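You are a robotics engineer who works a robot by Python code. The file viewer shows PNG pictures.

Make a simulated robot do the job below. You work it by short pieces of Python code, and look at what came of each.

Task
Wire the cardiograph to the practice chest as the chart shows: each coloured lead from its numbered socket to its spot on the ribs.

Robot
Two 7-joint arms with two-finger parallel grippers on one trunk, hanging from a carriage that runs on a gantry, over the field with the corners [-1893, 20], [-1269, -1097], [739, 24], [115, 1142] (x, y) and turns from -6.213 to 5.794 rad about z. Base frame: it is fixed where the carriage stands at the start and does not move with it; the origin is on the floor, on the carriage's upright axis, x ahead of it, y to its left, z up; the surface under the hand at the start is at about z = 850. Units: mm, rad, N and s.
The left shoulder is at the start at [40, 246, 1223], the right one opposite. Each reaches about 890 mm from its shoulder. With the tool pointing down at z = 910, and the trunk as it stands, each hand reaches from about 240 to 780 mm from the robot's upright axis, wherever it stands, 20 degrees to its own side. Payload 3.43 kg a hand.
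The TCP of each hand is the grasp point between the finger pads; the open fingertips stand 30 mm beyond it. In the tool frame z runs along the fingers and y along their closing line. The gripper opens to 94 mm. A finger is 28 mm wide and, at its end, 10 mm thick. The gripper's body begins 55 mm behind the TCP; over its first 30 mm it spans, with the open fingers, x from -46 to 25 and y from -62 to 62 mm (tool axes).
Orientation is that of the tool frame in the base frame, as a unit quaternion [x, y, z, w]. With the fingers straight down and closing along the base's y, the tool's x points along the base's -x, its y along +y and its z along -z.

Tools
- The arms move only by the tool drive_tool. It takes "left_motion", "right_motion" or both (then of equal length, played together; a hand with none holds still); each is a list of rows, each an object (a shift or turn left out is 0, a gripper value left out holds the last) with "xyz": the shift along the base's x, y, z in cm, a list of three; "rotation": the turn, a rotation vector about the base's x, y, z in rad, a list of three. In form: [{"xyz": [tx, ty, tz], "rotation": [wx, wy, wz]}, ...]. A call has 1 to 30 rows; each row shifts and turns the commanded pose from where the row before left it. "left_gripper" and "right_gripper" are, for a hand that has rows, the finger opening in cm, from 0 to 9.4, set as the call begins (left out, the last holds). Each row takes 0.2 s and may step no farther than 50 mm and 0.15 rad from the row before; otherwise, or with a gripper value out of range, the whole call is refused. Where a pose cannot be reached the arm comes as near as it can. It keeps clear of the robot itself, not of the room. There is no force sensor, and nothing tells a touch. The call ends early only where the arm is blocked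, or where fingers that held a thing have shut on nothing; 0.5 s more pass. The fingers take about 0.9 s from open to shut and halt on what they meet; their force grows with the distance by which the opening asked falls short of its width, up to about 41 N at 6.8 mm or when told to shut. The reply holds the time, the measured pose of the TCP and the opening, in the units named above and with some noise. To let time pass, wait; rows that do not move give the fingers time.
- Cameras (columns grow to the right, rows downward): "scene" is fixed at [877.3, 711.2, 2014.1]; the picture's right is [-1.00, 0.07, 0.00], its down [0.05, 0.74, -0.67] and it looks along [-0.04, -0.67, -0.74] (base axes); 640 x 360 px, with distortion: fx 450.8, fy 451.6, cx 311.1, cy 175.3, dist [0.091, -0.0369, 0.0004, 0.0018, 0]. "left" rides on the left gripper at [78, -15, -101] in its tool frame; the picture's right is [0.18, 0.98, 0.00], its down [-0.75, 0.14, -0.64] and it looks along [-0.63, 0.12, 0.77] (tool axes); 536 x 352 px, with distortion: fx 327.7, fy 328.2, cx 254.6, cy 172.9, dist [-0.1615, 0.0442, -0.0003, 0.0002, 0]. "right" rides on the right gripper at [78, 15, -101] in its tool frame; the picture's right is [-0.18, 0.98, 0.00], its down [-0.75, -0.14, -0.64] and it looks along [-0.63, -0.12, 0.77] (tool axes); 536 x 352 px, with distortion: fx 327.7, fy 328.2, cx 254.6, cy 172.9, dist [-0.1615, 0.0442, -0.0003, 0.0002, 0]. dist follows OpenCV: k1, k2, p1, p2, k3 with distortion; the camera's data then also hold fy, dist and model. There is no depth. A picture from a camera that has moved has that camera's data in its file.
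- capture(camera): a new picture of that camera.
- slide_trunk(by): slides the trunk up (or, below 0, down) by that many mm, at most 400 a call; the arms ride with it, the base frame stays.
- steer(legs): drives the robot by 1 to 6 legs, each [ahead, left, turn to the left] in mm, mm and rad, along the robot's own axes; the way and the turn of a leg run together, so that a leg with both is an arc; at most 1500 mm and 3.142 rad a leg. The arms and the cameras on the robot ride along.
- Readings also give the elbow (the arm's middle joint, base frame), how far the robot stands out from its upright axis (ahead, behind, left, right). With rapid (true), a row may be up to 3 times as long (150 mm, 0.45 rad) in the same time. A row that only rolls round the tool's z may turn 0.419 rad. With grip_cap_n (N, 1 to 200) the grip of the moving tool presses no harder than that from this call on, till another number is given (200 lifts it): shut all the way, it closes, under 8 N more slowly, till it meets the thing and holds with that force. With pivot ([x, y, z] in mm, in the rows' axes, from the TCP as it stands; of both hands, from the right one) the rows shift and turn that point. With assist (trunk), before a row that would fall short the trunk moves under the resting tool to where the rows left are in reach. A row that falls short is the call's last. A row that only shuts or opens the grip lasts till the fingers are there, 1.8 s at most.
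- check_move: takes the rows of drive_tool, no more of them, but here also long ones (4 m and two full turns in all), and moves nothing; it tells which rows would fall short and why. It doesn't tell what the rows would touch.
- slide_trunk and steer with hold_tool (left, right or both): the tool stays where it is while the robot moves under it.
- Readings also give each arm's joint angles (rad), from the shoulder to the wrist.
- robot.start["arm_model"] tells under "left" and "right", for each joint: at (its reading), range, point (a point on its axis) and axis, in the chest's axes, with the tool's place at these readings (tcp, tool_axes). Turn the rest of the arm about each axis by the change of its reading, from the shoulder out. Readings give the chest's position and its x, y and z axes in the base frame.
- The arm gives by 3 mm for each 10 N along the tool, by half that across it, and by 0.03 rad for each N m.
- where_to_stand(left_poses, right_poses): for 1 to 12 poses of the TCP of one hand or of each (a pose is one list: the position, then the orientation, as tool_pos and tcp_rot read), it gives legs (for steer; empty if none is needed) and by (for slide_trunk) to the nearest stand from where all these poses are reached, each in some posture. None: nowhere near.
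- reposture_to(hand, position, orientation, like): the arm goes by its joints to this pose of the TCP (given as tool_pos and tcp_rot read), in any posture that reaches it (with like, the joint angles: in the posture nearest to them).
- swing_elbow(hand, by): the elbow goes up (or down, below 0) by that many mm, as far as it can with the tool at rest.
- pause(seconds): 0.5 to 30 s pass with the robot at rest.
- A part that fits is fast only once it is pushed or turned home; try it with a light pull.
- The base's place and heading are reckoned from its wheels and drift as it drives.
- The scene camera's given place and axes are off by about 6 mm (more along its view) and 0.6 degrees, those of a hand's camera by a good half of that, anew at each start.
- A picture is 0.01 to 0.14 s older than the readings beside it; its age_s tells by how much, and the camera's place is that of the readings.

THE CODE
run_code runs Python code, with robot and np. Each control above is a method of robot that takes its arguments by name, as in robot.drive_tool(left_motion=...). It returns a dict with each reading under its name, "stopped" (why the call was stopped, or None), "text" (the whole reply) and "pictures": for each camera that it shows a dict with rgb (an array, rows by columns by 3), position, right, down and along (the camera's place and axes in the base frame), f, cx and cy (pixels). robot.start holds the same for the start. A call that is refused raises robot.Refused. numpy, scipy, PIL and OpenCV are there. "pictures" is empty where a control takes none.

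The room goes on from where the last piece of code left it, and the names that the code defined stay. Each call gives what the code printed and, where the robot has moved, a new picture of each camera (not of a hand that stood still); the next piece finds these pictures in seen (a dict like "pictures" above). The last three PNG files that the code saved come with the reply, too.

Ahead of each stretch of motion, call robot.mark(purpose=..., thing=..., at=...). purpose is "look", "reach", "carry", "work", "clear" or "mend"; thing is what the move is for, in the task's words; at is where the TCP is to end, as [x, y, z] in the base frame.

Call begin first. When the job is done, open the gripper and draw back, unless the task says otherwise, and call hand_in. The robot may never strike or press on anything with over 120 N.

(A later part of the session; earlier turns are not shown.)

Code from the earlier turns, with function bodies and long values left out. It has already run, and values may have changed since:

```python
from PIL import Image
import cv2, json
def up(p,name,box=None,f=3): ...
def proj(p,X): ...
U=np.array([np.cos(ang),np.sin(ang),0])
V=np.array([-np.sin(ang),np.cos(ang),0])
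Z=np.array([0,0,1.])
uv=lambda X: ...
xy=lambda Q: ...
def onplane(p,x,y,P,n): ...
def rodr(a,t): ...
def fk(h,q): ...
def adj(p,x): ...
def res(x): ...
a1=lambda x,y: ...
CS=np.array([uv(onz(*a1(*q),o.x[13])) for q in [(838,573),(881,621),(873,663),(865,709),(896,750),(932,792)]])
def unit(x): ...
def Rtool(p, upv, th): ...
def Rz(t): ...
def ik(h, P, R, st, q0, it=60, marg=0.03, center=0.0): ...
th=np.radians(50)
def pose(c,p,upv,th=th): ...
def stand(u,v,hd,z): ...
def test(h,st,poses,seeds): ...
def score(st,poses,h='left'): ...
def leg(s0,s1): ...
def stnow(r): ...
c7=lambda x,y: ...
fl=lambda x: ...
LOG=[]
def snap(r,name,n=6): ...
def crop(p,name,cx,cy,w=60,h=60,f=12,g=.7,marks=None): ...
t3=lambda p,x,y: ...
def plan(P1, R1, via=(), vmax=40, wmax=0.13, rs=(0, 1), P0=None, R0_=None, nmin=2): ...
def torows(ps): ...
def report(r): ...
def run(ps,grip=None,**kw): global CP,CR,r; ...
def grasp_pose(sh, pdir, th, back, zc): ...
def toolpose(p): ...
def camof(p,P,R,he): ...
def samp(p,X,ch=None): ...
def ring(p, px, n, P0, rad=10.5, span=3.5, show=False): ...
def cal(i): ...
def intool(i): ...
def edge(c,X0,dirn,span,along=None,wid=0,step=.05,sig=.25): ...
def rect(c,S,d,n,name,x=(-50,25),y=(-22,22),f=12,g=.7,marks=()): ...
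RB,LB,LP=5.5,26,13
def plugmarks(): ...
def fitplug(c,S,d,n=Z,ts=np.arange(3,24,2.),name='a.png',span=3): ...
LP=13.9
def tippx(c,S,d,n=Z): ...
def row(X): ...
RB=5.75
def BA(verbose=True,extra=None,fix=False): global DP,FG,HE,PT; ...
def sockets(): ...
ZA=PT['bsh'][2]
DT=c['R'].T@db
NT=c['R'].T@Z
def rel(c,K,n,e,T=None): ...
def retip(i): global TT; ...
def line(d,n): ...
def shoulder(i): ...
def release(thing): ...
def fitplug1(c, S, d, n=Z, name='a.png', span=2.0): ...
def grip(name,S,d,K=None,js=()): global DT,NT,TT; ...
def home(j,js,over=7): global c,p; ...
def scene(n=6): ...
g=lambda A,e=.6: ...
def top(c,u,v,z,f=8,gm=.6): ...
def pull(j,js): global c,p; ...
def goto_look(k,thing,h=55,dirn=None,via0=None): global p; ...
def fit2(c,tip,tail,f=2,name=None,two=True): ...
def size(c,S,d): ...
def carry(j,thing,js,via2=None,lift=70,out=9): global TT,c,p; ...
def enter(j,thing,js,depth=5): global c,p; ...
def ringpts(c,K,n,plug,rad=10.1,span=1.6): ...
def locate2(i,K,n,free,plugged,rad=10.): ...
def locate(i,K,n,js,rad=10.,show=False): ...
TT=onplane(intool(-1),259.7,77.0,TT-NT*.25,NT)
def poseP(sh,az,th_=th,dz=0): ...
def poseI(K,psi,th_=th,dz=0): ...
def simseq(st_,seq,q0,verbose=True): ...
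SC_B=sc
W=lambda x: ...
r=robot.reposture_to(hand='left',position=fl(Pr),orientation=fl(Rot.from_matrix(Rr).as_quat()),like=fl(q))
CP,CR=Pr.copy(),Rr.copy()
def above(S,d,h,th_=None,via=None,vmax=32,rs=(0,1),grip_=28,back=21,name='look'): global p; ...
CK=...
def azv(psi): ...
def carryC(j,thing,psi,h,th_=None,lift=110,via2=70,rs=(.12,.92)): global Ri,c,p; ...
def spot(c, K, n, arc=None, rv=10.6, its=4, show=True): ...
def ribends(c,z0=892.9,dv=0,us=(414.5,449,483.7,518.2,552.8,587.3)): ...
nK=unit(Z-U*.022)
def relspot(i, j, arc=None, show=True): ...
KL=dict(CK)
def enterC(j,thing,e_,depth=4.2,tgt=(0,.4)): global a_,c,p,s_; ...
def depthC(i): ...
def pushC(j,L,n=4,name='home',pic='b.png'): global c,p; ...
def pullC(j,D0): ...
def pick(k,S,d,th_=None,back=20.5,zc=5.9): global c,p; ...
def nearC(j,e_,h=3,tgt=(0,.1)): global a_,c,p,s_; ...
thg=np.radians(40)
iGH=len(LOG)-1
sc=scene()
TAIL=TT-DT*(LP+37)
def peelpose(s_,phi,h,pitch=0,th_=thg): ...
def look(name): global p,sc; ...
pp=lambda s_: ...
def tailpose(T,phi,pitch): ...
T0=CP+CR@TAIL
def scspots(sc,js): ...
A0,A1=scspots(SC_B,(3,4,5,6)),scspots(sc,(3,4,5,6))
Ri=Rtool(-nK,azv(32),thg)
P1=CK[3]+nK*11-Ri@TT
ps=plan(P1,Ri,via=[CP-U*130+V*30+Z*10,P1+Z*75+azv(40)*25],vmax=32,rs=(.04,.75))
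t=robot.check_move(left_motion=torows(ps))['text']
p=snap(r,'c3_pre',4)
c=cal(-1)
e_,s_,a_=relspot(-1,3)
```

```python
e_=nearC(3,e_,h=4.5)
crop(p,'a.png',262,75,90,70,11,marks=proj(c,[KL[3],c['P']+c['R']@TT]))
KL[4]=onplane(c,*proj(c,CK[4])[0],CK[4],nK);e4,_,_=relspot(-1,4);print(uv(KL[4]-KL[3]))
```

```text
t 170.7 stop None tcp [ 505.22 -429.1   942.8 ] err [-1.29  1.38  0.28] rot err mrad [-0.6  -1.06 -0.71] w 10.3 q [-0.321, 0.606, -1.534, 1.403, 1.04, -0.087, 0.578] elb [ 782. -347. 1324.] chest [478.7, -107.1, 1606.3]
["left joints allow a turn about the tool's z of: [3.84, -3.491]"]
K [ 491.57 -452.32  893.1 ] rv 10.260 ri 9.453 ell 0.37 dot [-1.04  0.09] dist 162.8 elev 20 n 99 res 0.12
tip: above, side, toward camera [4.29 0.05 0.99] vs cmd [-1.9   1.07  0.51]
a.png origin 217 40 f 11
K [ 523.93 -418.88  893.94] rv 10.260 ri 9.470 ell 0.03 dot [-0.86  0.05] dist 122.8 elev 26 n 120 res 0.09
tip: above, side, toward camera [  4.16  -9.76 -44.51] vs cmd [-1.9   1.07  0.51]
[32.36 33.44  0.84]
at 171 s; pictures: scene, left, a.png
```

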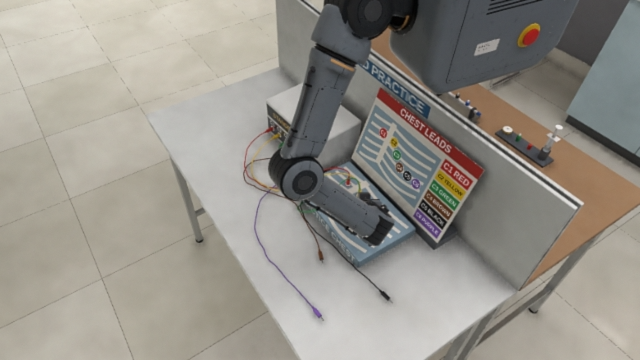

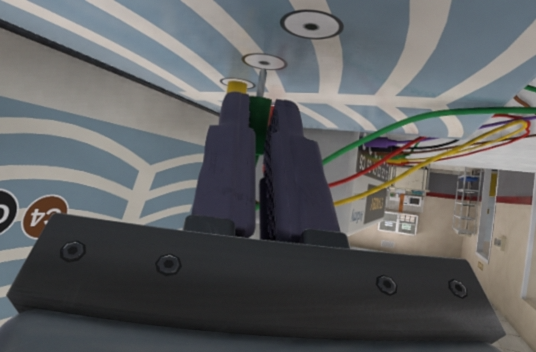

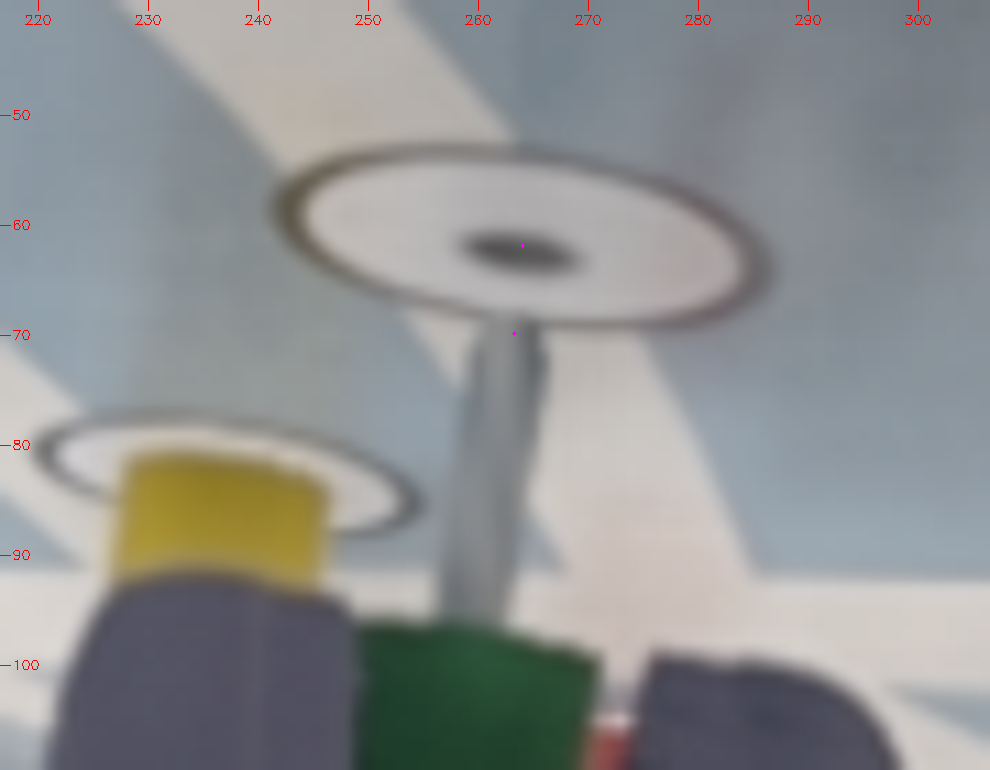

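```python
e_[2]=.7
e_=enterC(3,'green lead into chest spot C3',e_,tgt=(0,.1))
if e_[0]<-2.3: D=pushC(3,13.7+e_[0]+5.5)
```

```text
t 171.9 stop None tcp [ 504.56 -430.91  936.1 ] err [-1.78  0.06  2.07] rot err mrad [-6.05  2.16 -0.77] w 10.3 q [-0.321, 0.588, -1.527, 1.37, 1.038, -0.072, 0.592] elb [ 778. -343. 1320.] chest [479.0, -107.0, 1606.4]
["left joints allow a turn about the tool's z of: [3.84, -3.491]"]
K [ 491.19 -453.7   891.54] rv 10.259 ri 9.447 ell 0.26 dot [-0.82 -0.12] dist 160.1 elev 18 n 93 res 0.11
tip: above, side, toward camera [-0.52  0.05 -0.21] vs cmd [-2.51 -0.51  2.41]
shoulder [-0.42 -0.46 -0.38 -0.29]
a.png origin 210 55 f 7
at 172 s; pictures: scene, left, a.png
```

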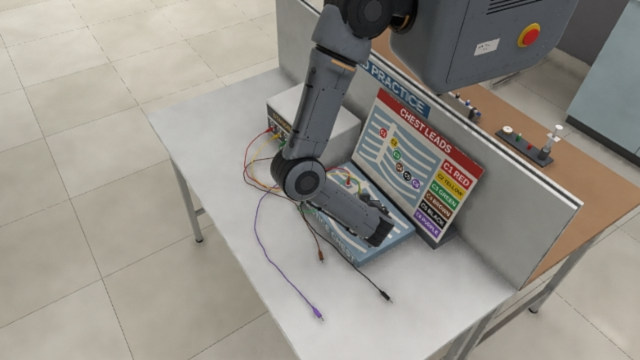

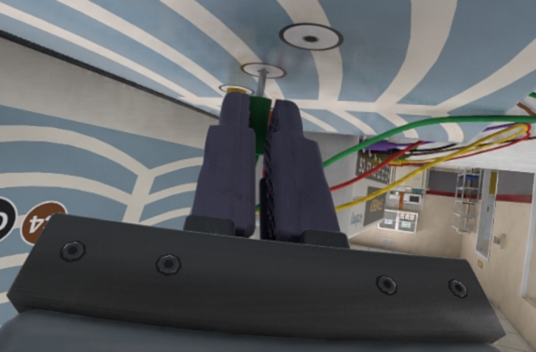

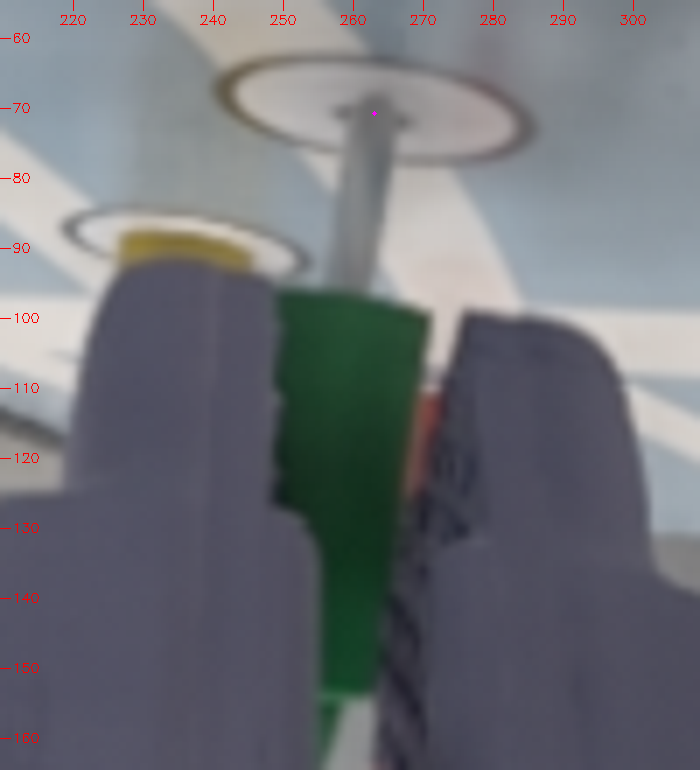

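```python
nm={p_['name']:i for i,p_ in enumerate(LOG)}
T_=[]
for k in('greenR0','greenRheld','peel1','peel5','c3_pre','c3_in'):
    ct=intool(nm[k]);S=TT-DT*LP;T_.append(rect(ct,S,DT,NT,None,x=(-30,19),y=(-7.5,7.5),f=17,marks=[(LP,0),(0,RB),(-LB,0),(0,0)]))
    e=np.cross(DT,NT)
    print(k,np.array([edge(ct,S+e*y+DT*.8,DT,1.6)[0]+.8 for y in(-4,-3,-2.3,2.3,3,4,5)]),'side',np.array([edge(ct,S+e*RB-DT*t,e,1.,DT,.5)[0] for t in(2,5,8,11)]),'rear',round(edge(ct,S-DT*LB+e*3,DT,1.5)[0],2))
Image.fromarray(np.hstack(T_)).save('a.png')
c=cal(-1);crop(p,'b.png',263,72,50,30,22,marks=proj(c,[KL[3]]))
for row_ in(67.5,68,68.5): X=onplane(c,263.2,row_,KL[3],nK)-KL[3];print(row_,X@a_,X@s_)
```

```text
greenR0 [0.34 0.56 0.7  1.16 1.2  1.14 0.98] side [0.75 0.72 0.69 0.65] rear 0.74
greenRheld [0.86 1.04 1.16 1.41 1.25 1.14 0.8 ] side [ 0.   -0.22 -0.29 -0.41] rear -0.1
peel1 [0.68 0.82 0.88 0.96 0.89 0.82 0.63] side [ 0.11 -0.01 -0.19 -0.29] rear -0.49
peel5 [0.68 0.83 0.88 0.95 0.87 0.81 0.62] side [ 0.05 -0.07 -0.21 -0.29] rear -0.34
c3_pre [0.82 0.92 0.93 1.04 0.88 0.82 0.74] side [-0.22 -0.26 -0.32 -0.41] rear 0.28
c3_in [0.56 0.7  0.79 0.93 0.87 0.81 0.6 ] side [ 0.02 -0.19 -0.38 -0.44] rear 0.28
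b.png origin 238 57 f 22
67.5 4.672143979140726 -0.620617074976551
68 3.9641369597742737 -0.5157435606927607
68.5 3.2495897653986088 -0.4098984223099725
at 172 s; pictures: a.png, b.png
```

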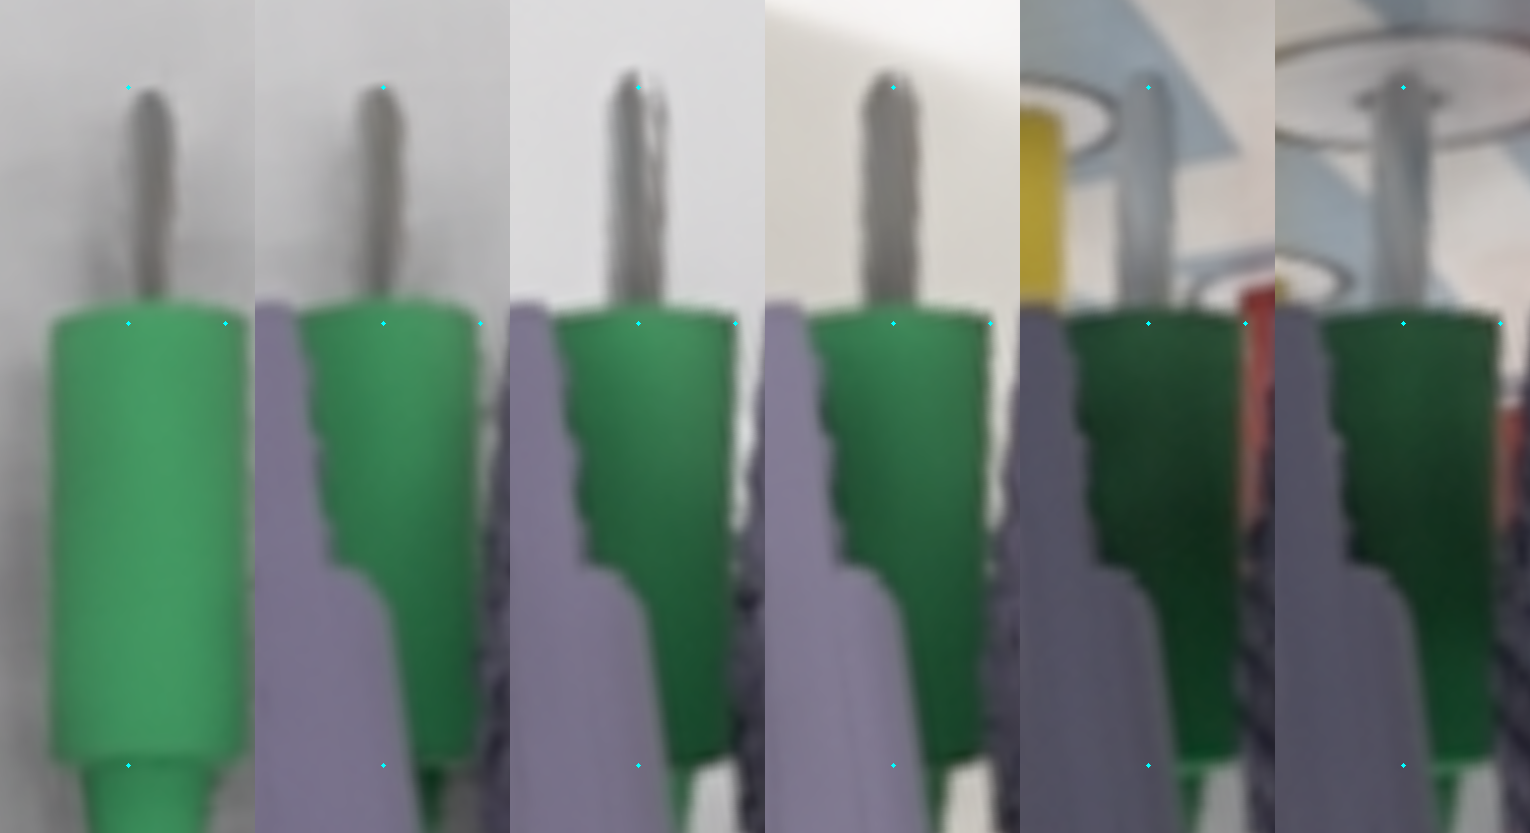

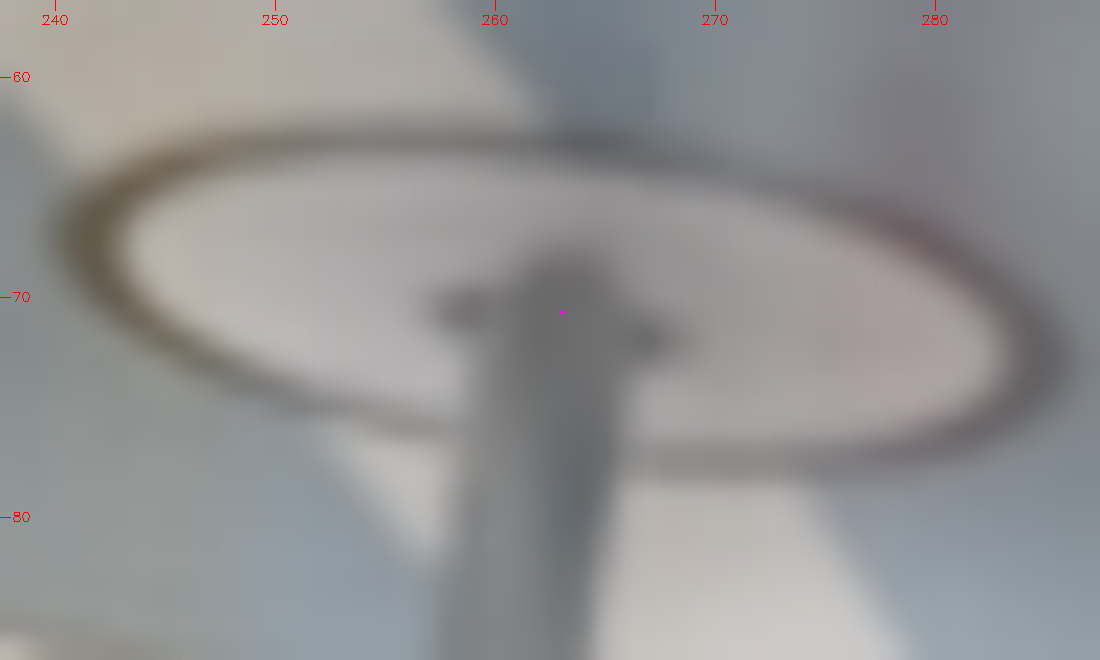

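```python
robot.mark(purpose='mend',thing='green lead, pin re-centred on chest spot C3',at=fl(CP-a_*3.8))
d0=-a_*3.7+s_*.45
run([(CP+nK*3.2,CR),(CP+nK*3.9+d0*.7,CR),(CP+nK*3.4+d0,CR),(CP+nK*1.8+d0,CR),(CP+nK*.2+d0,CR),(CP-nK*1.2+d0,CR)])
p=snap(r,'c3_in2',4);c=cal(-1);e_,s_,a_=relspot(-1,3,arc=-.75);e4,_,_=relspot(-1,4)
def pitchmeas(i):
    ct=intool(i);S=TT-DT*LP;e=np.cross(DT,NT);ys=np.array([-4,-3.5,-3,-2.3,2.3,3,3.5,4,4.5,5])
    E=np.array([edge(ct,S+e*y+DT*.8,DT,1.3)[0]+.8 for y in ys]);return np.linalg.lstsq(np.c_[np.sqrt(RB**2-ys**2),ys,np.ones(len(ys))],E,rcond=None)[0]
print([pitchmeas(i).round(3).tolist() for i in(iGH,nm['peel5'],nm['c3_in'],-1)])
crop(p,'a.png',260,100,100,100,8,marks=proj(c,[KL[3]]))
```

```text
t 173.3 stop None tcp [ 502.68 -433.87  932.6 ] err [-2.12  0.48 -0.2 ] rot err mrad [-0.6  -1.06 -0.71] w 10.3 q [-0.316, 0.586, -1.522, 1.367, 1.025, -0.08, 0.593] elb [ 777. -343. 1320.] chest [478.8, -106.9, 1606.3]
["left joints allow a turn about the tool's z of: [3.84, -3.491]"]
K [ 491.37 -453.77  890.93] rv 10.260 ri 9.448 ell 0.48 dot [-1.2  -0.19] dist 156.5 elev 17 n 93 res 0.09
tip: above, side, toward camera [-3.42  0.31 -3.08] vs cmd [-2.13 -0.06  0.29]
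K [ 523.8  -420.19  891.68] rv 10.260 ri 9.457 ell 0.03 dot [-0.96  0.1 ] dist 115.8 elev 24 n 120 res 0.11
tip: above, side, toward camera [ -3.45  -9.48 -48.72] vs cmd [-2.13 -0.06  0.29]
[[0.254, 0.034, -0.083], [0.139, 0.013, 0.17], [0.16, 0.03, 0.008], [0.077, -0.007, 0.457]]
a.png origin 210 50 f 8
at 173 s; pictures: scene, left, a.png
```

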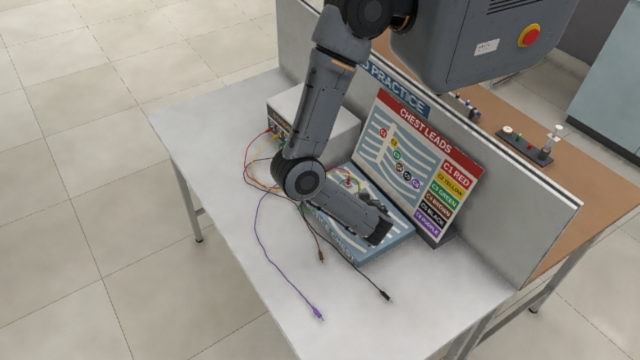

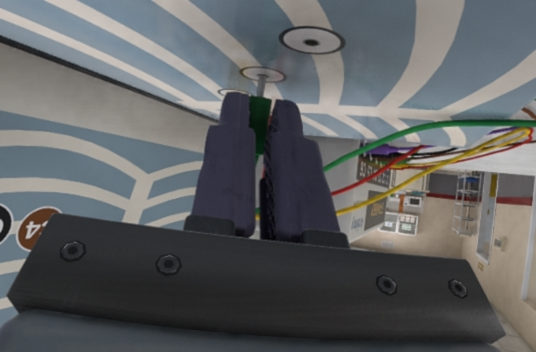

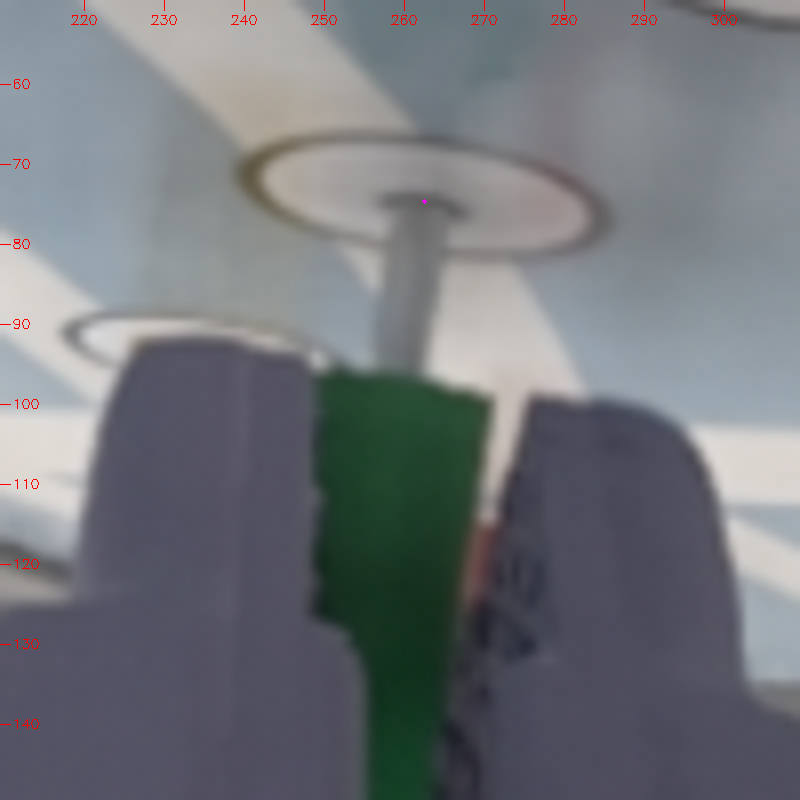

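```python
robot.mark(purpose='work',thing='green lead into chest spot C3',at=fl(KL[3]-nK*LP-CR@TT))
run([(CP+a_*1.8-nK*.9,CR),(CP+a_*3.4-nK*1.9,CR),(CP+a_*4.0-nK*3.2,CR)])
p=snap(r,'c3_in3',4);c=cal(-1);e_,s_,a_=relspot(-1,3,arc=-.6);e4,_,_=relspot(-1,4);print(pitchmeas(-1),shoulder(-1))
crop(p,'a.png',260,100,100,100,8,marks=proj(c,[KL[3]]))
```

```text
t 174.0 stop None tcp [ 503.62 -432.79  931.1 ] err [-3.36 -1.84  1.45] rot err mrad [-4.66  3.41  3.12] w 10.3 q [-0.319, 0.578, -1.518, 1.344, 1.028, -0.061, 0.606] elb [ 773. -343. 1317.] chest [478.7, -107.4, 1606.3]
["left joints allow a turn about the tool's z of: [3.84, -3.491]"]
K [ 492.02 -453.38  891.91] rv 10.261 ri 9.422 ell 0.21 dot [-1.25  0.02] dist 156.0 elev 16 n 85 res 0.14
tip: above, side, toward camera [-5.48  0.3  -3.05] vs cmd [-3.4  -2.73  2.15]
K [ 524.34 -419.91  892.6 ] rv 10.260 ri 9.461 ell 0.09 dot [-0.92  0.18] dist 115.1 elev 22 n 120 res 0.13
tip: above, side, toward camera [ -5.47  -9.56 -48.52] vs cmd [-3.4  -2.73  2.15]
[0.11 0.01 0.26] [-0.31 -0.47 -0.44 -0.29]
a.png origin 210 50 f 8
at 174 s; pictures: scene, a.png
```

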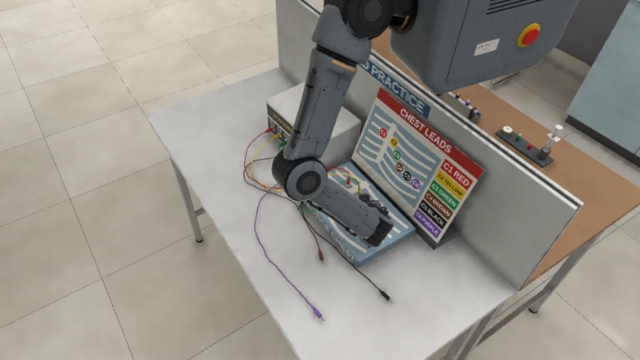

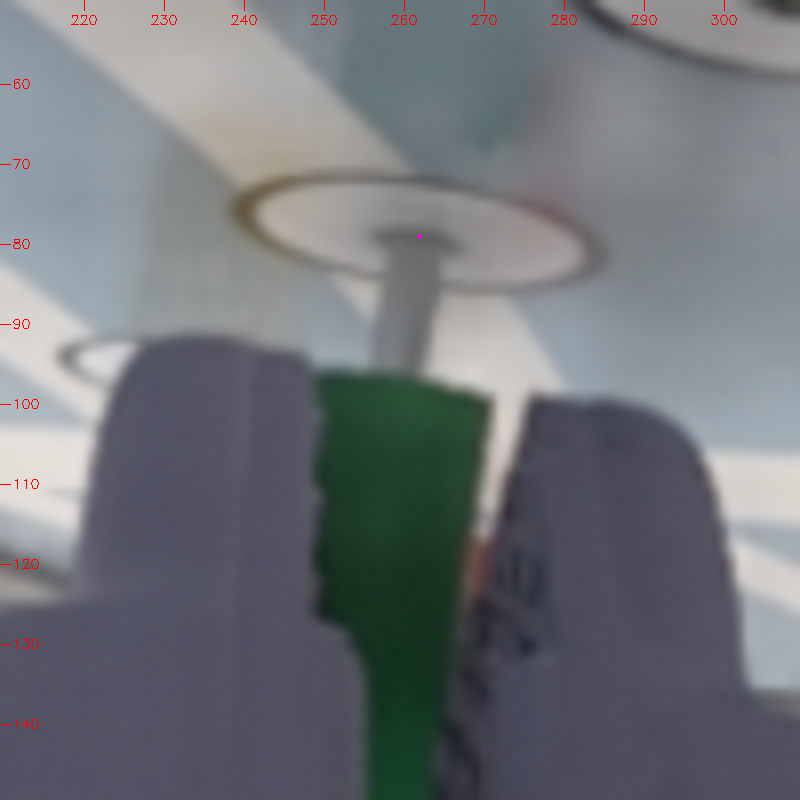

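```python
run([(CP,CR),(CP+a_*.4,CR)],0,grip_cap_n=8)
p=snap(r,'c3_in4',4);c=cal(-1);e_,s_,a_=relspot(-1,3,arc=-.6);e4,_,_=relspot(-1,4);print(pitchmeas(-1),shoulder(-1))
crop(p,'a.png',260,110,100,110,7,marks=proj(c,[KL[3]]))
```

```text
t 174.8 stop None tcp [ 505.43 -432.42  930.3 ] err [-1.76 -1.82  0.65] rot err mrad [-6.35  6.71  0.62] w 10.9 q [-0.319, 0.578, -1.518, 1.339, 1.025, -0.054, 0.613] elb [ 773. -343. 1317.] chest [478.8, -107.2, 1606.3]
["left joints allow a turn about the tool's z of: [3.84, -3.491]"]
K [ 491.67 -453.87  892.08] rv 10.260 ri 9.441 ell 0.37 dot [-1.02 -0.06] dist 157.4 elev 15 n 85 res 0.14
tip: above, side, toward camera [-7.15  0.25 -1.12] vs cmd [-2.73 -1.92  0.62]
K [ 524.05 -420.14  892.86] rv 10.260 ri 9.469 ell 0.02 dot [-0.99  0.52] dist 115.9 elev 21 n 120 res 0.12
tip: above, side, toward camera [ -7.22  -9.4  -46.87] vs cmd [-2.73 -1.92  0.62]
[0.15 0.01 0.08] [-0.3  -0.41 -0.45 -0.4 ]
a.png origin 210 55 f 7
at 175 s; pictures: scene, a.png
```

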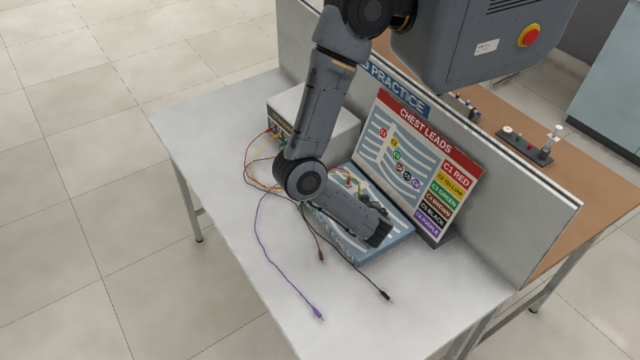

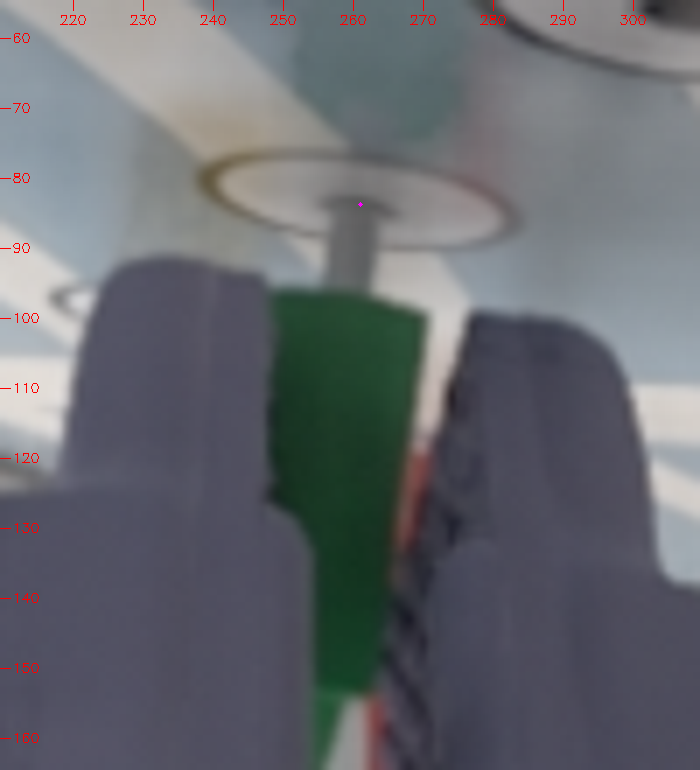

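```python
run([(CP+a_*1.0,CR)])
run([(CP,CR),(CP,CR)],0,grip_cap_n=200)
p=snap(r,'c3_in5',4);c=cal(-1);e_,s_,a_=relspot(-1,3,arc=-.5);e4,_,_=relspot(-1,4);print(pitchmeas(-1),shoulder(-1))
assert abs(e_[2])<1.3 and r['left_width']<10.7
run([(CP-a_*.8*f-nK*(13.9+e_[0]+5.5)*f,CR) for f in(.3,.6,.85,1)])
p=snap(r,'c3_home',4);c=cal(-1);D=depthC(-1);print('depth',D,'shoulder',shoulder(-1),uv(c['P']-CP));D=np.nanmedian(D);e4,_,_=relspot(-1,4)
crop(p,'b.png',260,115,100,110,7)
```

```text
t 175.1 stop None tcp [ 505.48 -432.34  930.4 ] err [-2.24 -2.58  0.74] rot err mrad [-6.35  6.71  0.62] w 11.0 q [-0.321, 0.579, -1.518, 1.339, 1.025, -0.056, 0.611] elb [ 773. -343. 1317.] chest [478.8, -107.3, 1606.2]
["left joints allow a turn about the tool's z of: [3.84, -3.491]"]
t 175.8 stop None tcp [ 505.4  -431.04  929.8 ] err [-2.32 -1.28  0.14] rot err mrad [-1.35  5.25  0.1 ] w 10.2 q [-0.321, 0.579, -1.518, 1.342, 1.023, -0.058, 0.611] elb [ 772. -344. 1319.] chest [478.8, -107.3, 1606.3]
["left joints allow a turn about the tool's z of: [3.84, -3.491]"]
K [ 492.41 -452.7   891.9 ] rv 10.260 ri 9.435 ell 0.05 dot [-1.11 -0.06] dist 157.7 elev 16 n 80 res 0.12
tip: above, side, toward camera [-7.25  0.3  -0.72] vs cmd [-2.35 -1.48  0.46]
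K [ 524.62 -419.37  892.66] rv 10.260 ri 9.465 ell 0.06 dot [-0.92  0.59] dist 116.6 elev 21 n 120 res 0.08
tip: above, side, toward camera [ -7.3   -9.43 -46.04] vs cmd [-2.35 -1.48  0.46]
[ 0.19  0.   -0.14] [-0.31 -0.37 -0.45 -0.49]
t 176.8 stop None tcp [ 505.16 -431.47  924.1 ] err [-2.4  -1.03  6.6 ] rot err mrad [-15.92  15.35  -0.69] w 10.2 q [-0.325, 0.553, -1.51, 1.285, 1.026, -0.024, 0.635] elb [ 769. -340. 1317.] chest [479.0, -107.1, 1606.5]
["left joints allow a turn about the tool's z of: [4.014, -3.491]"]
depth [13.76 13.72 13.68 13.36] shoulder [-0.29 -0.43 -0.43 -0.46] [-2.68 -0.41  6.16]
K [ 523.57 -419.79  893.14] rv 10.259 ri 9.466 ell 0.06 dot [-1.31  0.84] dist 114.6 elev 17 n 120 res 0.13
tip: above, side, toward camera [-13.8   -9.54 -45.86] vs cmd [-2.68 -0.41  6.16]
b.png origin 210 60 f 7
at 177 s; pictures: scene, left, b.png
```

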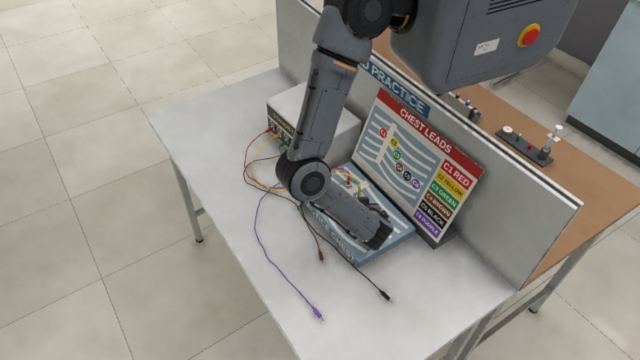

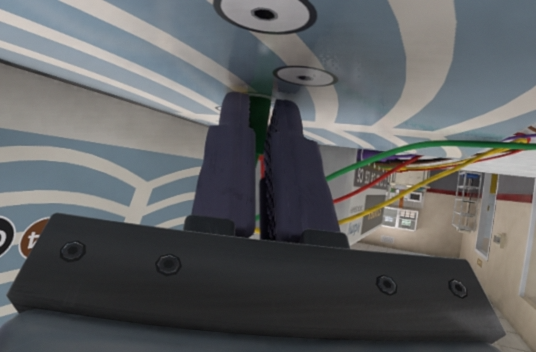

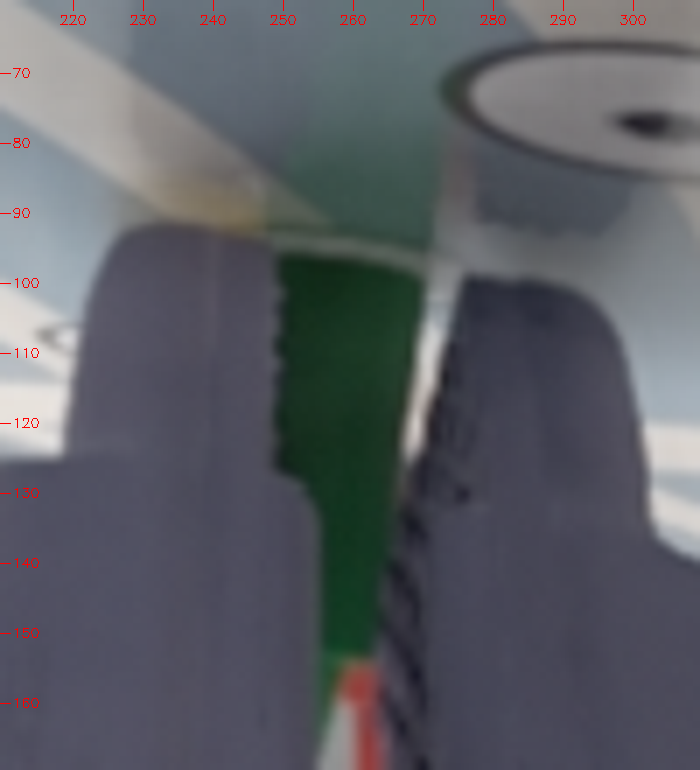

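```python
D=pushC(3,2.5,1,'home2');e4,_,_=relspot(-1,4)
```

```text
t 177.3 stop None tcp [ 505.34 -431.35  923.7 ] err [-2.27 -0.91  8.7 ] rot err mrad [-18.36  17.47   0.56] w 10.2 q [-0.326, 0.548, -1.508, 1.276, 1.03, -0.016, 0.641] elb [ 769. -338. 1314.] chest [479.1, -107.0, 1606.5]
["left joints allow a turn about the tool's z of: [4.014, -3.491]"]
depth [13.8  13.76 13.72 16.48] shoulder [-0.34 -0.44 -0.44 -0.48] vs cmd [-2.12 -0.47  7.75]
b.png origin 210 60 f 7
K [ 524.01 -420.1   892.39] rv 10.260 ri 9.474 ell 0.03 dot [-1.37  0.85] dist 114.7 elev 16 n 120 res 0.14
tip: above, side, toward camera [-13.84  -9.62 -45.75] vs cmd [-2.12 -0.47  7.75]
at 177 s; pictures: scene, b.png
```

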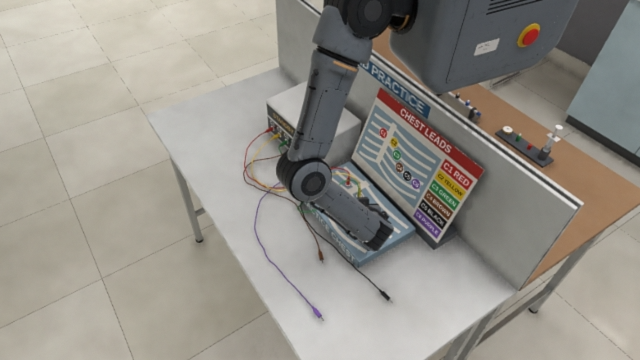

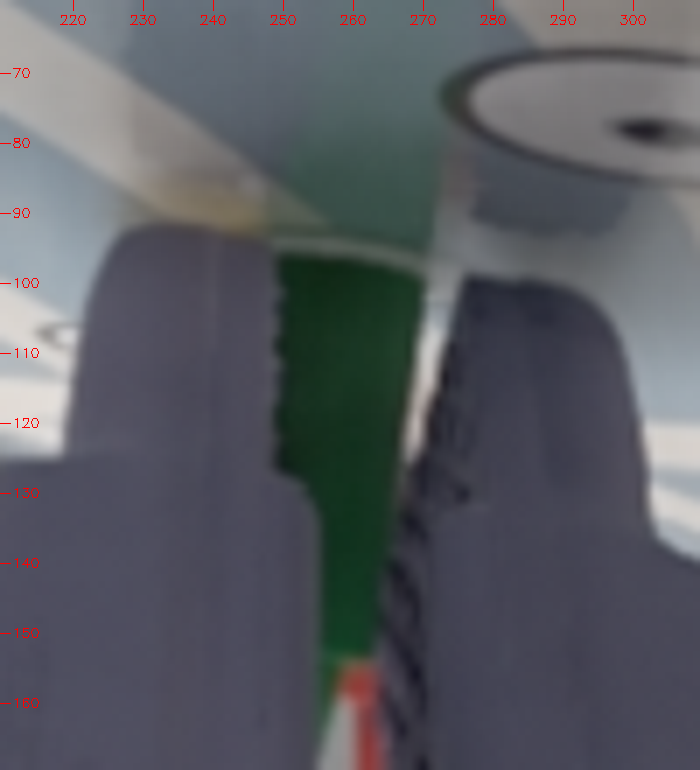

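```python
pullC(3,13.75)
release('green lead in chest spot C3')
p=snap(r,'c3_rel',4);c=cal(-1);crop(p,'b.png',260,130,130,150,7)
for j in(4,5): relspot(-1,j)
sc=scene(4);Image.fromarray(top(sc,(480,900),(-700,-120),856,f=2.2,gm=.8)).save('a.png')
```

```text
t 178.6 stop None tcp [ 506.55 -430.42  923.6 ] err [-0.87  0.02 -0.3 ] rot err mrad [ 0.27  2.91 -2.48] w 10.2 q [-0.323, 0.565, -1.508, 1.311, 1.012, -0.045, 0.623] elb [ 772. -342. 1317.] chest [478.7, -107.4, 1606.2]
["left joints allow a turn about the tool's z of: [4.014, -3.491]"]
depth [13.68 13.6  13.64 13.6 ] shoulder [-0.37 -0.45 -0.43 -0.44] vs cmd [-1.14 -0.39 -0.17]
c.png origin 210 60 f 7
t 180.1 stop None tcp [ 506.64 -430.46  923.7 ] err [-0.78 -0.03 -0.2 ] rot err mrad [ 0.27  2.91 -2.48] w 24.3 q [-0.323, 0.565, -1.508, 1.311, 1.012, -0.045, 0.621] elb [ 772. -342. 1317.] chest [478.8, -107.2, 1606.3]
["left joints allow a turn about the tool's z of: [4.014, -3.491]"]
b.png origin 195 55 f 7
K [ 524.82 -419.93  892.82] rv 10.261 ri 9.437 ell -0.02 dot [-1.24  0.05] dist 115.6 elev 18 n 117 res 0.09
tip: above, side, toward camera [-13.84  -9.3  -44.76] vs cmd [-1.03 -0.4  -0.06]
K [ 528.92 -375.77  893.06] rv 10.266 ri 9.474 ell 0.03 dot [-0.94 -0.02] dist 76.5 elev 28 n 69 res 0.05
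tip: above, side, toward camera [-14.    10.64 -84.41] vs cmd [-1.03 -0.4  -0.06]
at 180 s; pictures: scene, left, c.png, b.png, a.png
```

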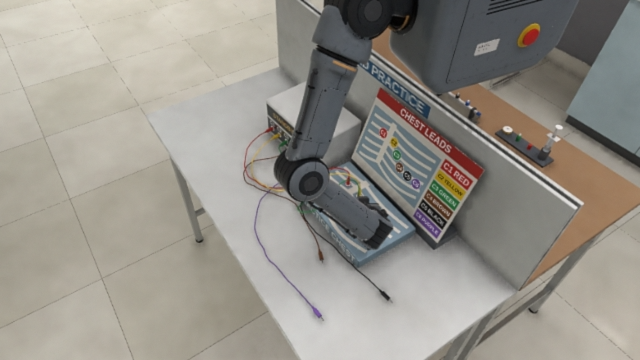

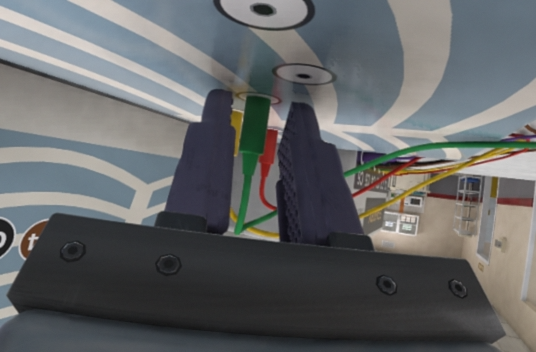

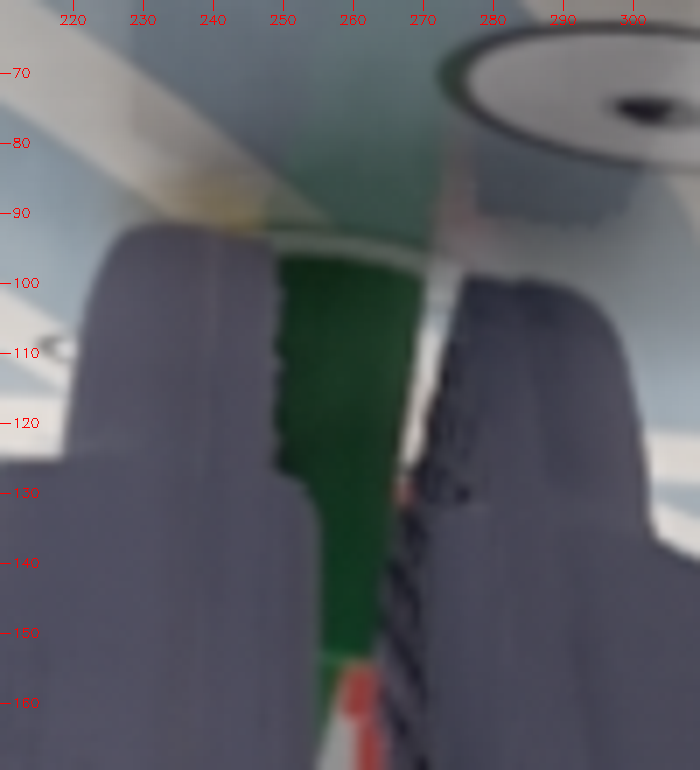

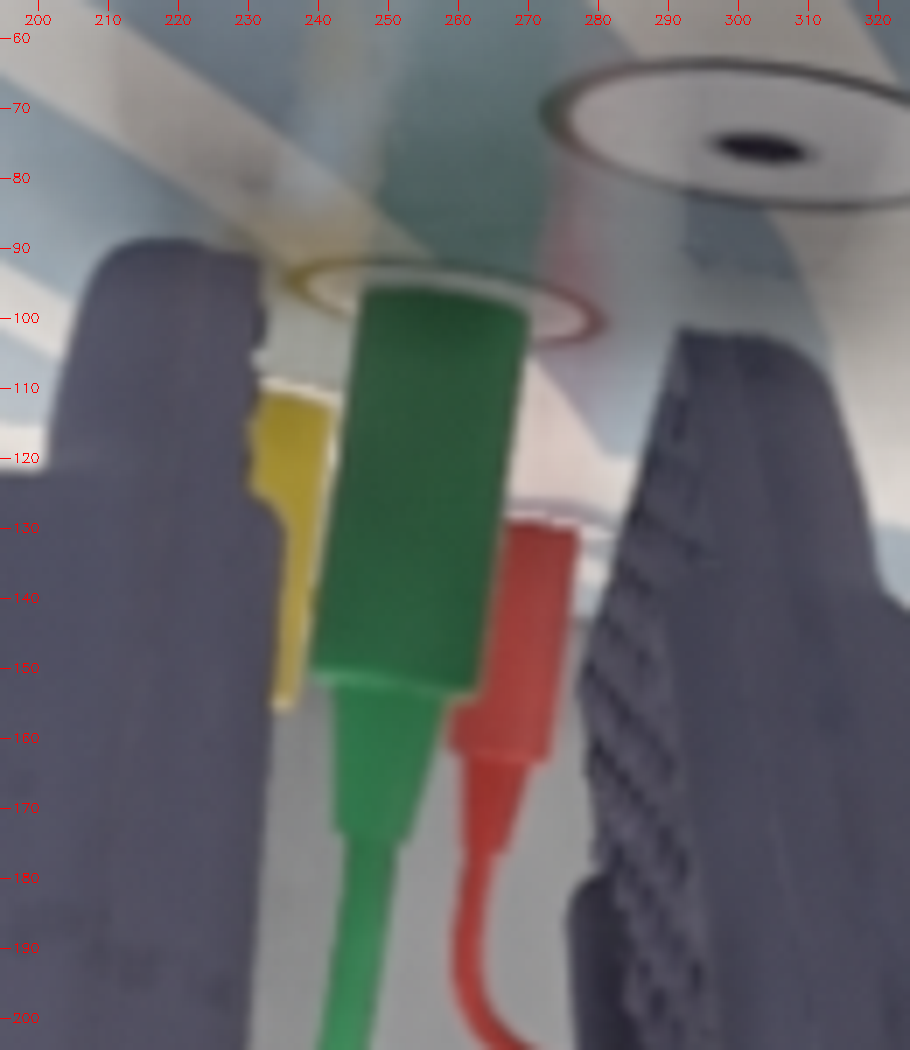

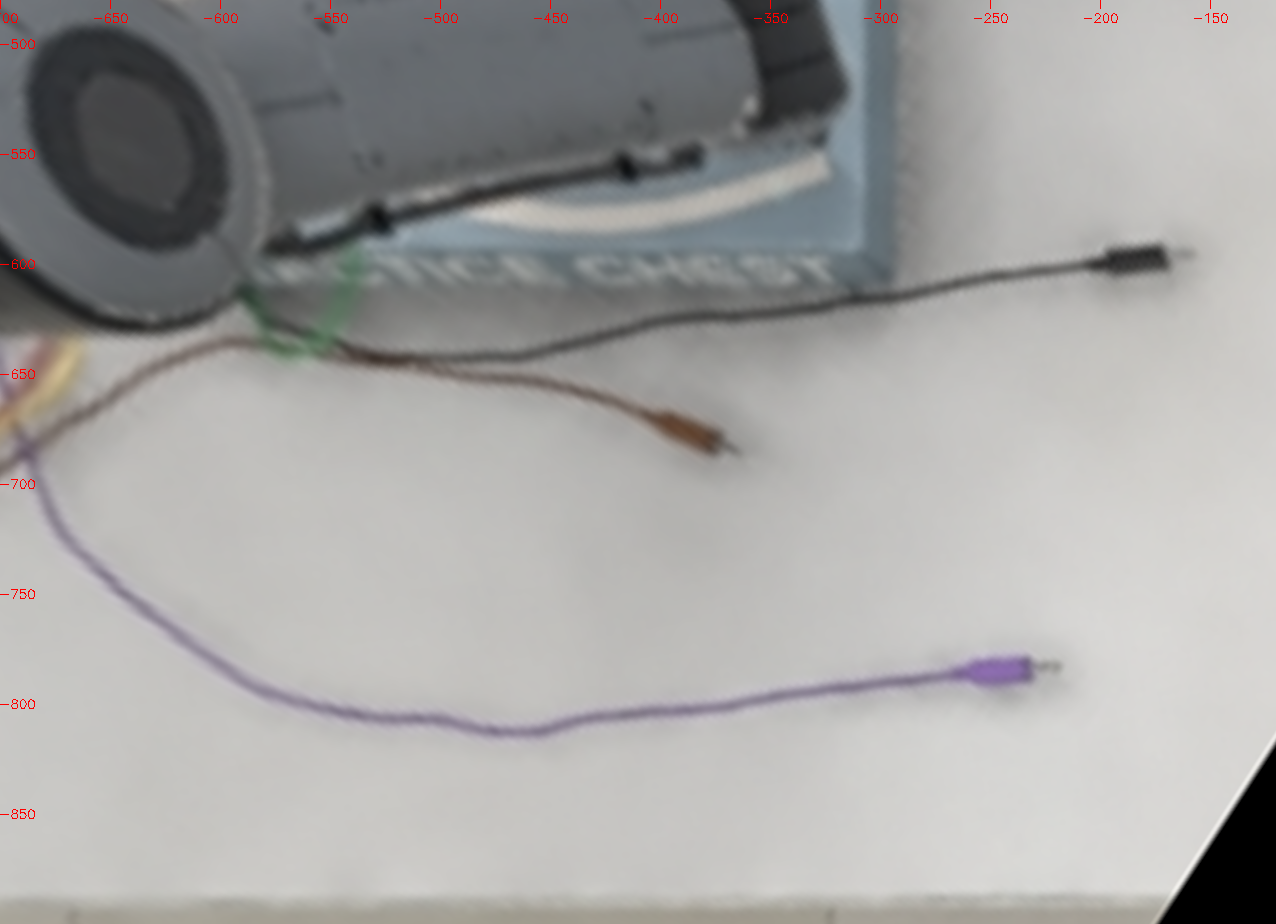

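```python
for j in(4,5): CK[j]=KL[j].copy()
CK[6]=CK[5]+xy([0.4,44.6,0]);KL[6]=CK[6].copy()
nK=unit(Z-U*.018+V*.002)
Sbr,dbr=xy([682,-372,ZA]),azv(21)
robot.mark(purpose='reach',thing='brown lead, chest-end plug',at=fl(grasp_pose(Sbr,dbr,thg,23.5,851.3)[0]))
above(Sbr,dbr,35,th_=thg,back=23.5,via=lambda P1:[CP+a_*85+Z*55,P1+Z*85+V*25],rs=(.15,.95))
```

```text
t 183.8 stop None tcp [ 666.91 -400.83  917.1 ] err [-0.8   0.02 -1.5 ] rot err mrad [ 3.12 -1.91  3.26] w 28.2 q [0.075, 0.686, -1.141, 1.3, -1.316, -0.642, 1.85] elb [ 786. -474. 1326.] chest [478.7, -107.1, 1606.4]
["left joints allow a turn about the tool's z of: [5.411, -1.396]"]
at 184 s; pictures: scene, left, a.png
```

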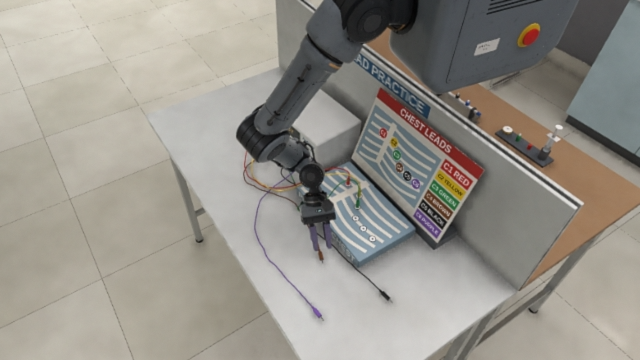

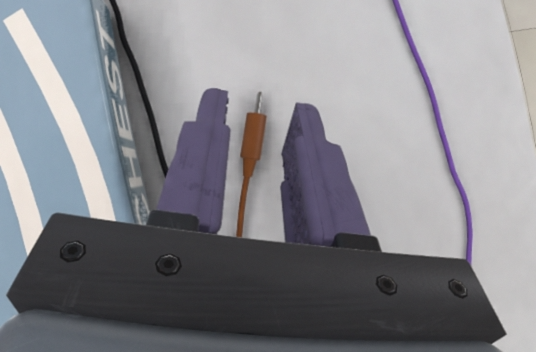

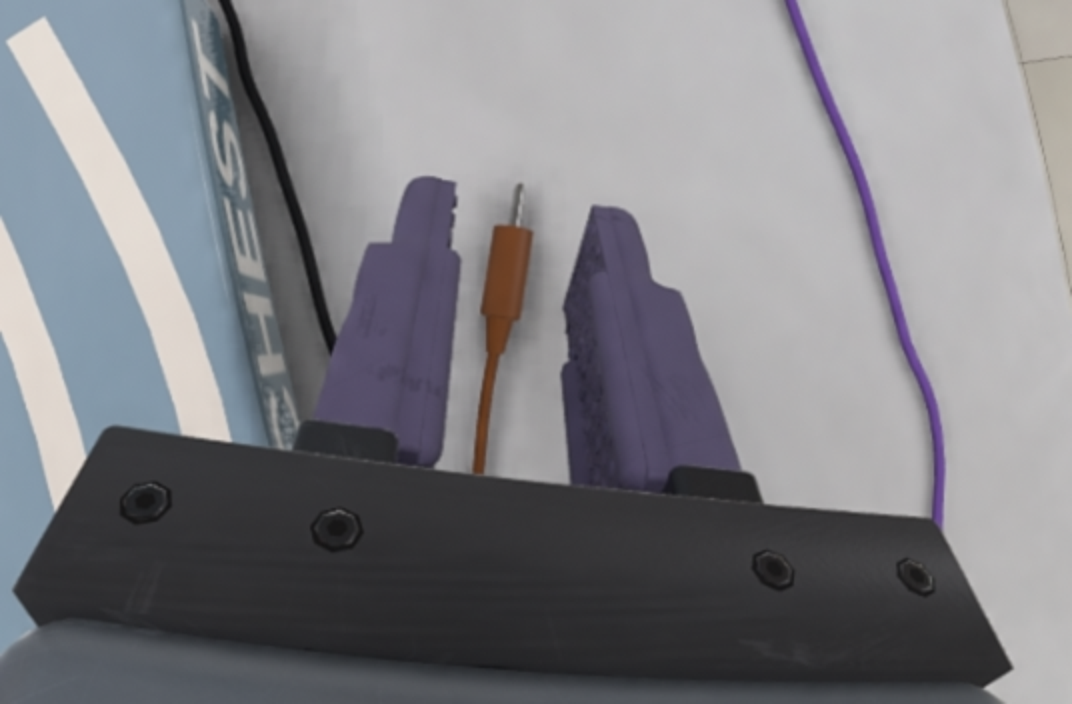

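```python
def carryC(j,thing,psi,h,th_=None,lift=110,via2=70,rs=(.12,.92),side=np.zeros(3)):
    global p,c,Ri
    Ri=Rtool(-nK,azv(psi),th if th_ is None else th_)
    robot.mark(purpose='carry',thing=thing,at=fl(CK[j]-nK*LP-Ri@TT))
    P1=CK[j]+nK*h-Ri@TT+U*1.2+V*.4
    ps=plan(P1,Ri,via=[CP+Z*lift,P1+Z*via2+side],vmax=30,rs=rs)
    T=np.array([uv(P+R@TT) for P,R in ps]);print('tip path',T[::2].round().tolist())
    over=(T[:,0]<625)&(T[:,1]<-280);assert (T[over,2]>898).all()
    t=robot.check_move(left_motion=torows(ps))['text'];assert 'every row is in reach' in t,t
    run(ps);p=snap(r,'c%d_pre'%j,4);c=cal(-1);up(p,'a.png',None,2)
c=cal(-1);Sbr,dbr=fit2(c,(521,183),(495,354))
pick('brownR',Sbr,dbr,th_=thg,back=23.3,zc=5.7);iH=len(LOG)-1
carryC(4,'brown lead to chest spot C4',25,9,th_=thg,lift=115,via2=70,rs=(.12,.85))
e_,s_,a_=relspot(-1,4);print(shoulder(-1),pitchmeas(iH),pitchmeas(-1))
crop(p,'c.png',260,100,100,130,7,marks=proj(c,[KL[4],c['P']+c['R']@TT]))
```

```text
S [ 680.31 -373.25  857.02] d [0.371, 0.929, 0.0] width 11.67 n 11 sh [-0.02 -0.06  0.14  0.02] tip 13.82
t 185.0 stop None tcp [ 667.24 -404.34  883.1 ] err [-1.25 -1.5  -0.2 ] rot err mrad [-2.35  1.21 -1.19] w 28.2 q [0.098, 0.607, -1.173, 1.121, -1.213, -0.63, 1.707] elb [ 761. -479. 1314.] chest [478.8, -107.1, 1606.4]
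["left joints allow a turn about the tool's z of: [5.411, -4.538]"]
S [ 681.18 -374.32  857.02] d [0.37, 0.929, 0.0] width 11.78 n 11 sh [-0.02 -0.02  0.02  0.02] tip 14.02
size 39.58 [-1.46 -1.32  0.05]
t 185.7 stop None tcp [ 667.45 -402.74  882.5 ] err [-1.04  0.1  -0.8 ] rot err mrad [-0.35  1.2   0.67] w 10.0 q [0.098, 0.607, -1.173, 1.121, -1.213, -0.63, 1.707] elb [ 764. -475. 1312.] chest [478.8, -107.1, 1606.4]
["left joints allow a turn about the tool's z of: [5.411, -4.538]"]
tip px [261.5   67.06] TT [19.09 -0.88 49.24] ahead of / above low corner 37.73 6.46
b.png origin 208 60 f 5
tip path [[684.0, -360.0, 873.0], [665.0, -362.0, 919.0], [643.0, -369.0, 929.0], [623.0, -379.0, 932.0], [602.0, -390.0, 934.0], [581.0, -402.0, 936.0], [558.0, -413.0, 937.0], [527.0, -420.0, 912.0]]
t 189.4 stop None tcp [ 535.38 -397.03  947.6 ] err [-1.2  -0.32 -0.65] rot err mrad [ 3.62  2.19 -1.11] w 10.3 q [-0.349, 0.585, -1.635, 1.339, 1.227, -0.119, 0.695] elb [ 778. -335. 1324.] chest [478.8, -107.1, 1606.0]
["left joints allow a turn about the tool's z of: [3.84, -3.491]"]
K [ 524.62 -420.31  891.63] rv 10.259 ri 9.450 ell -0.12 dot [-1.05  0.06] dist 162.6 elev 22 n 120 res 0.12
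tip: above, side, toward camera [ 9.19 -0.18 -0.85] vs cmd [-1.82 -1.71 -0.93]
[-0.08 -0.06  0.22  0.3 ] [0.2  0.06 0.32] [0.19 0.06 0.38]
c.png origin 210 35 f 7
at 189 s; pictures: scene, left, b.png, a.png, c.png
```

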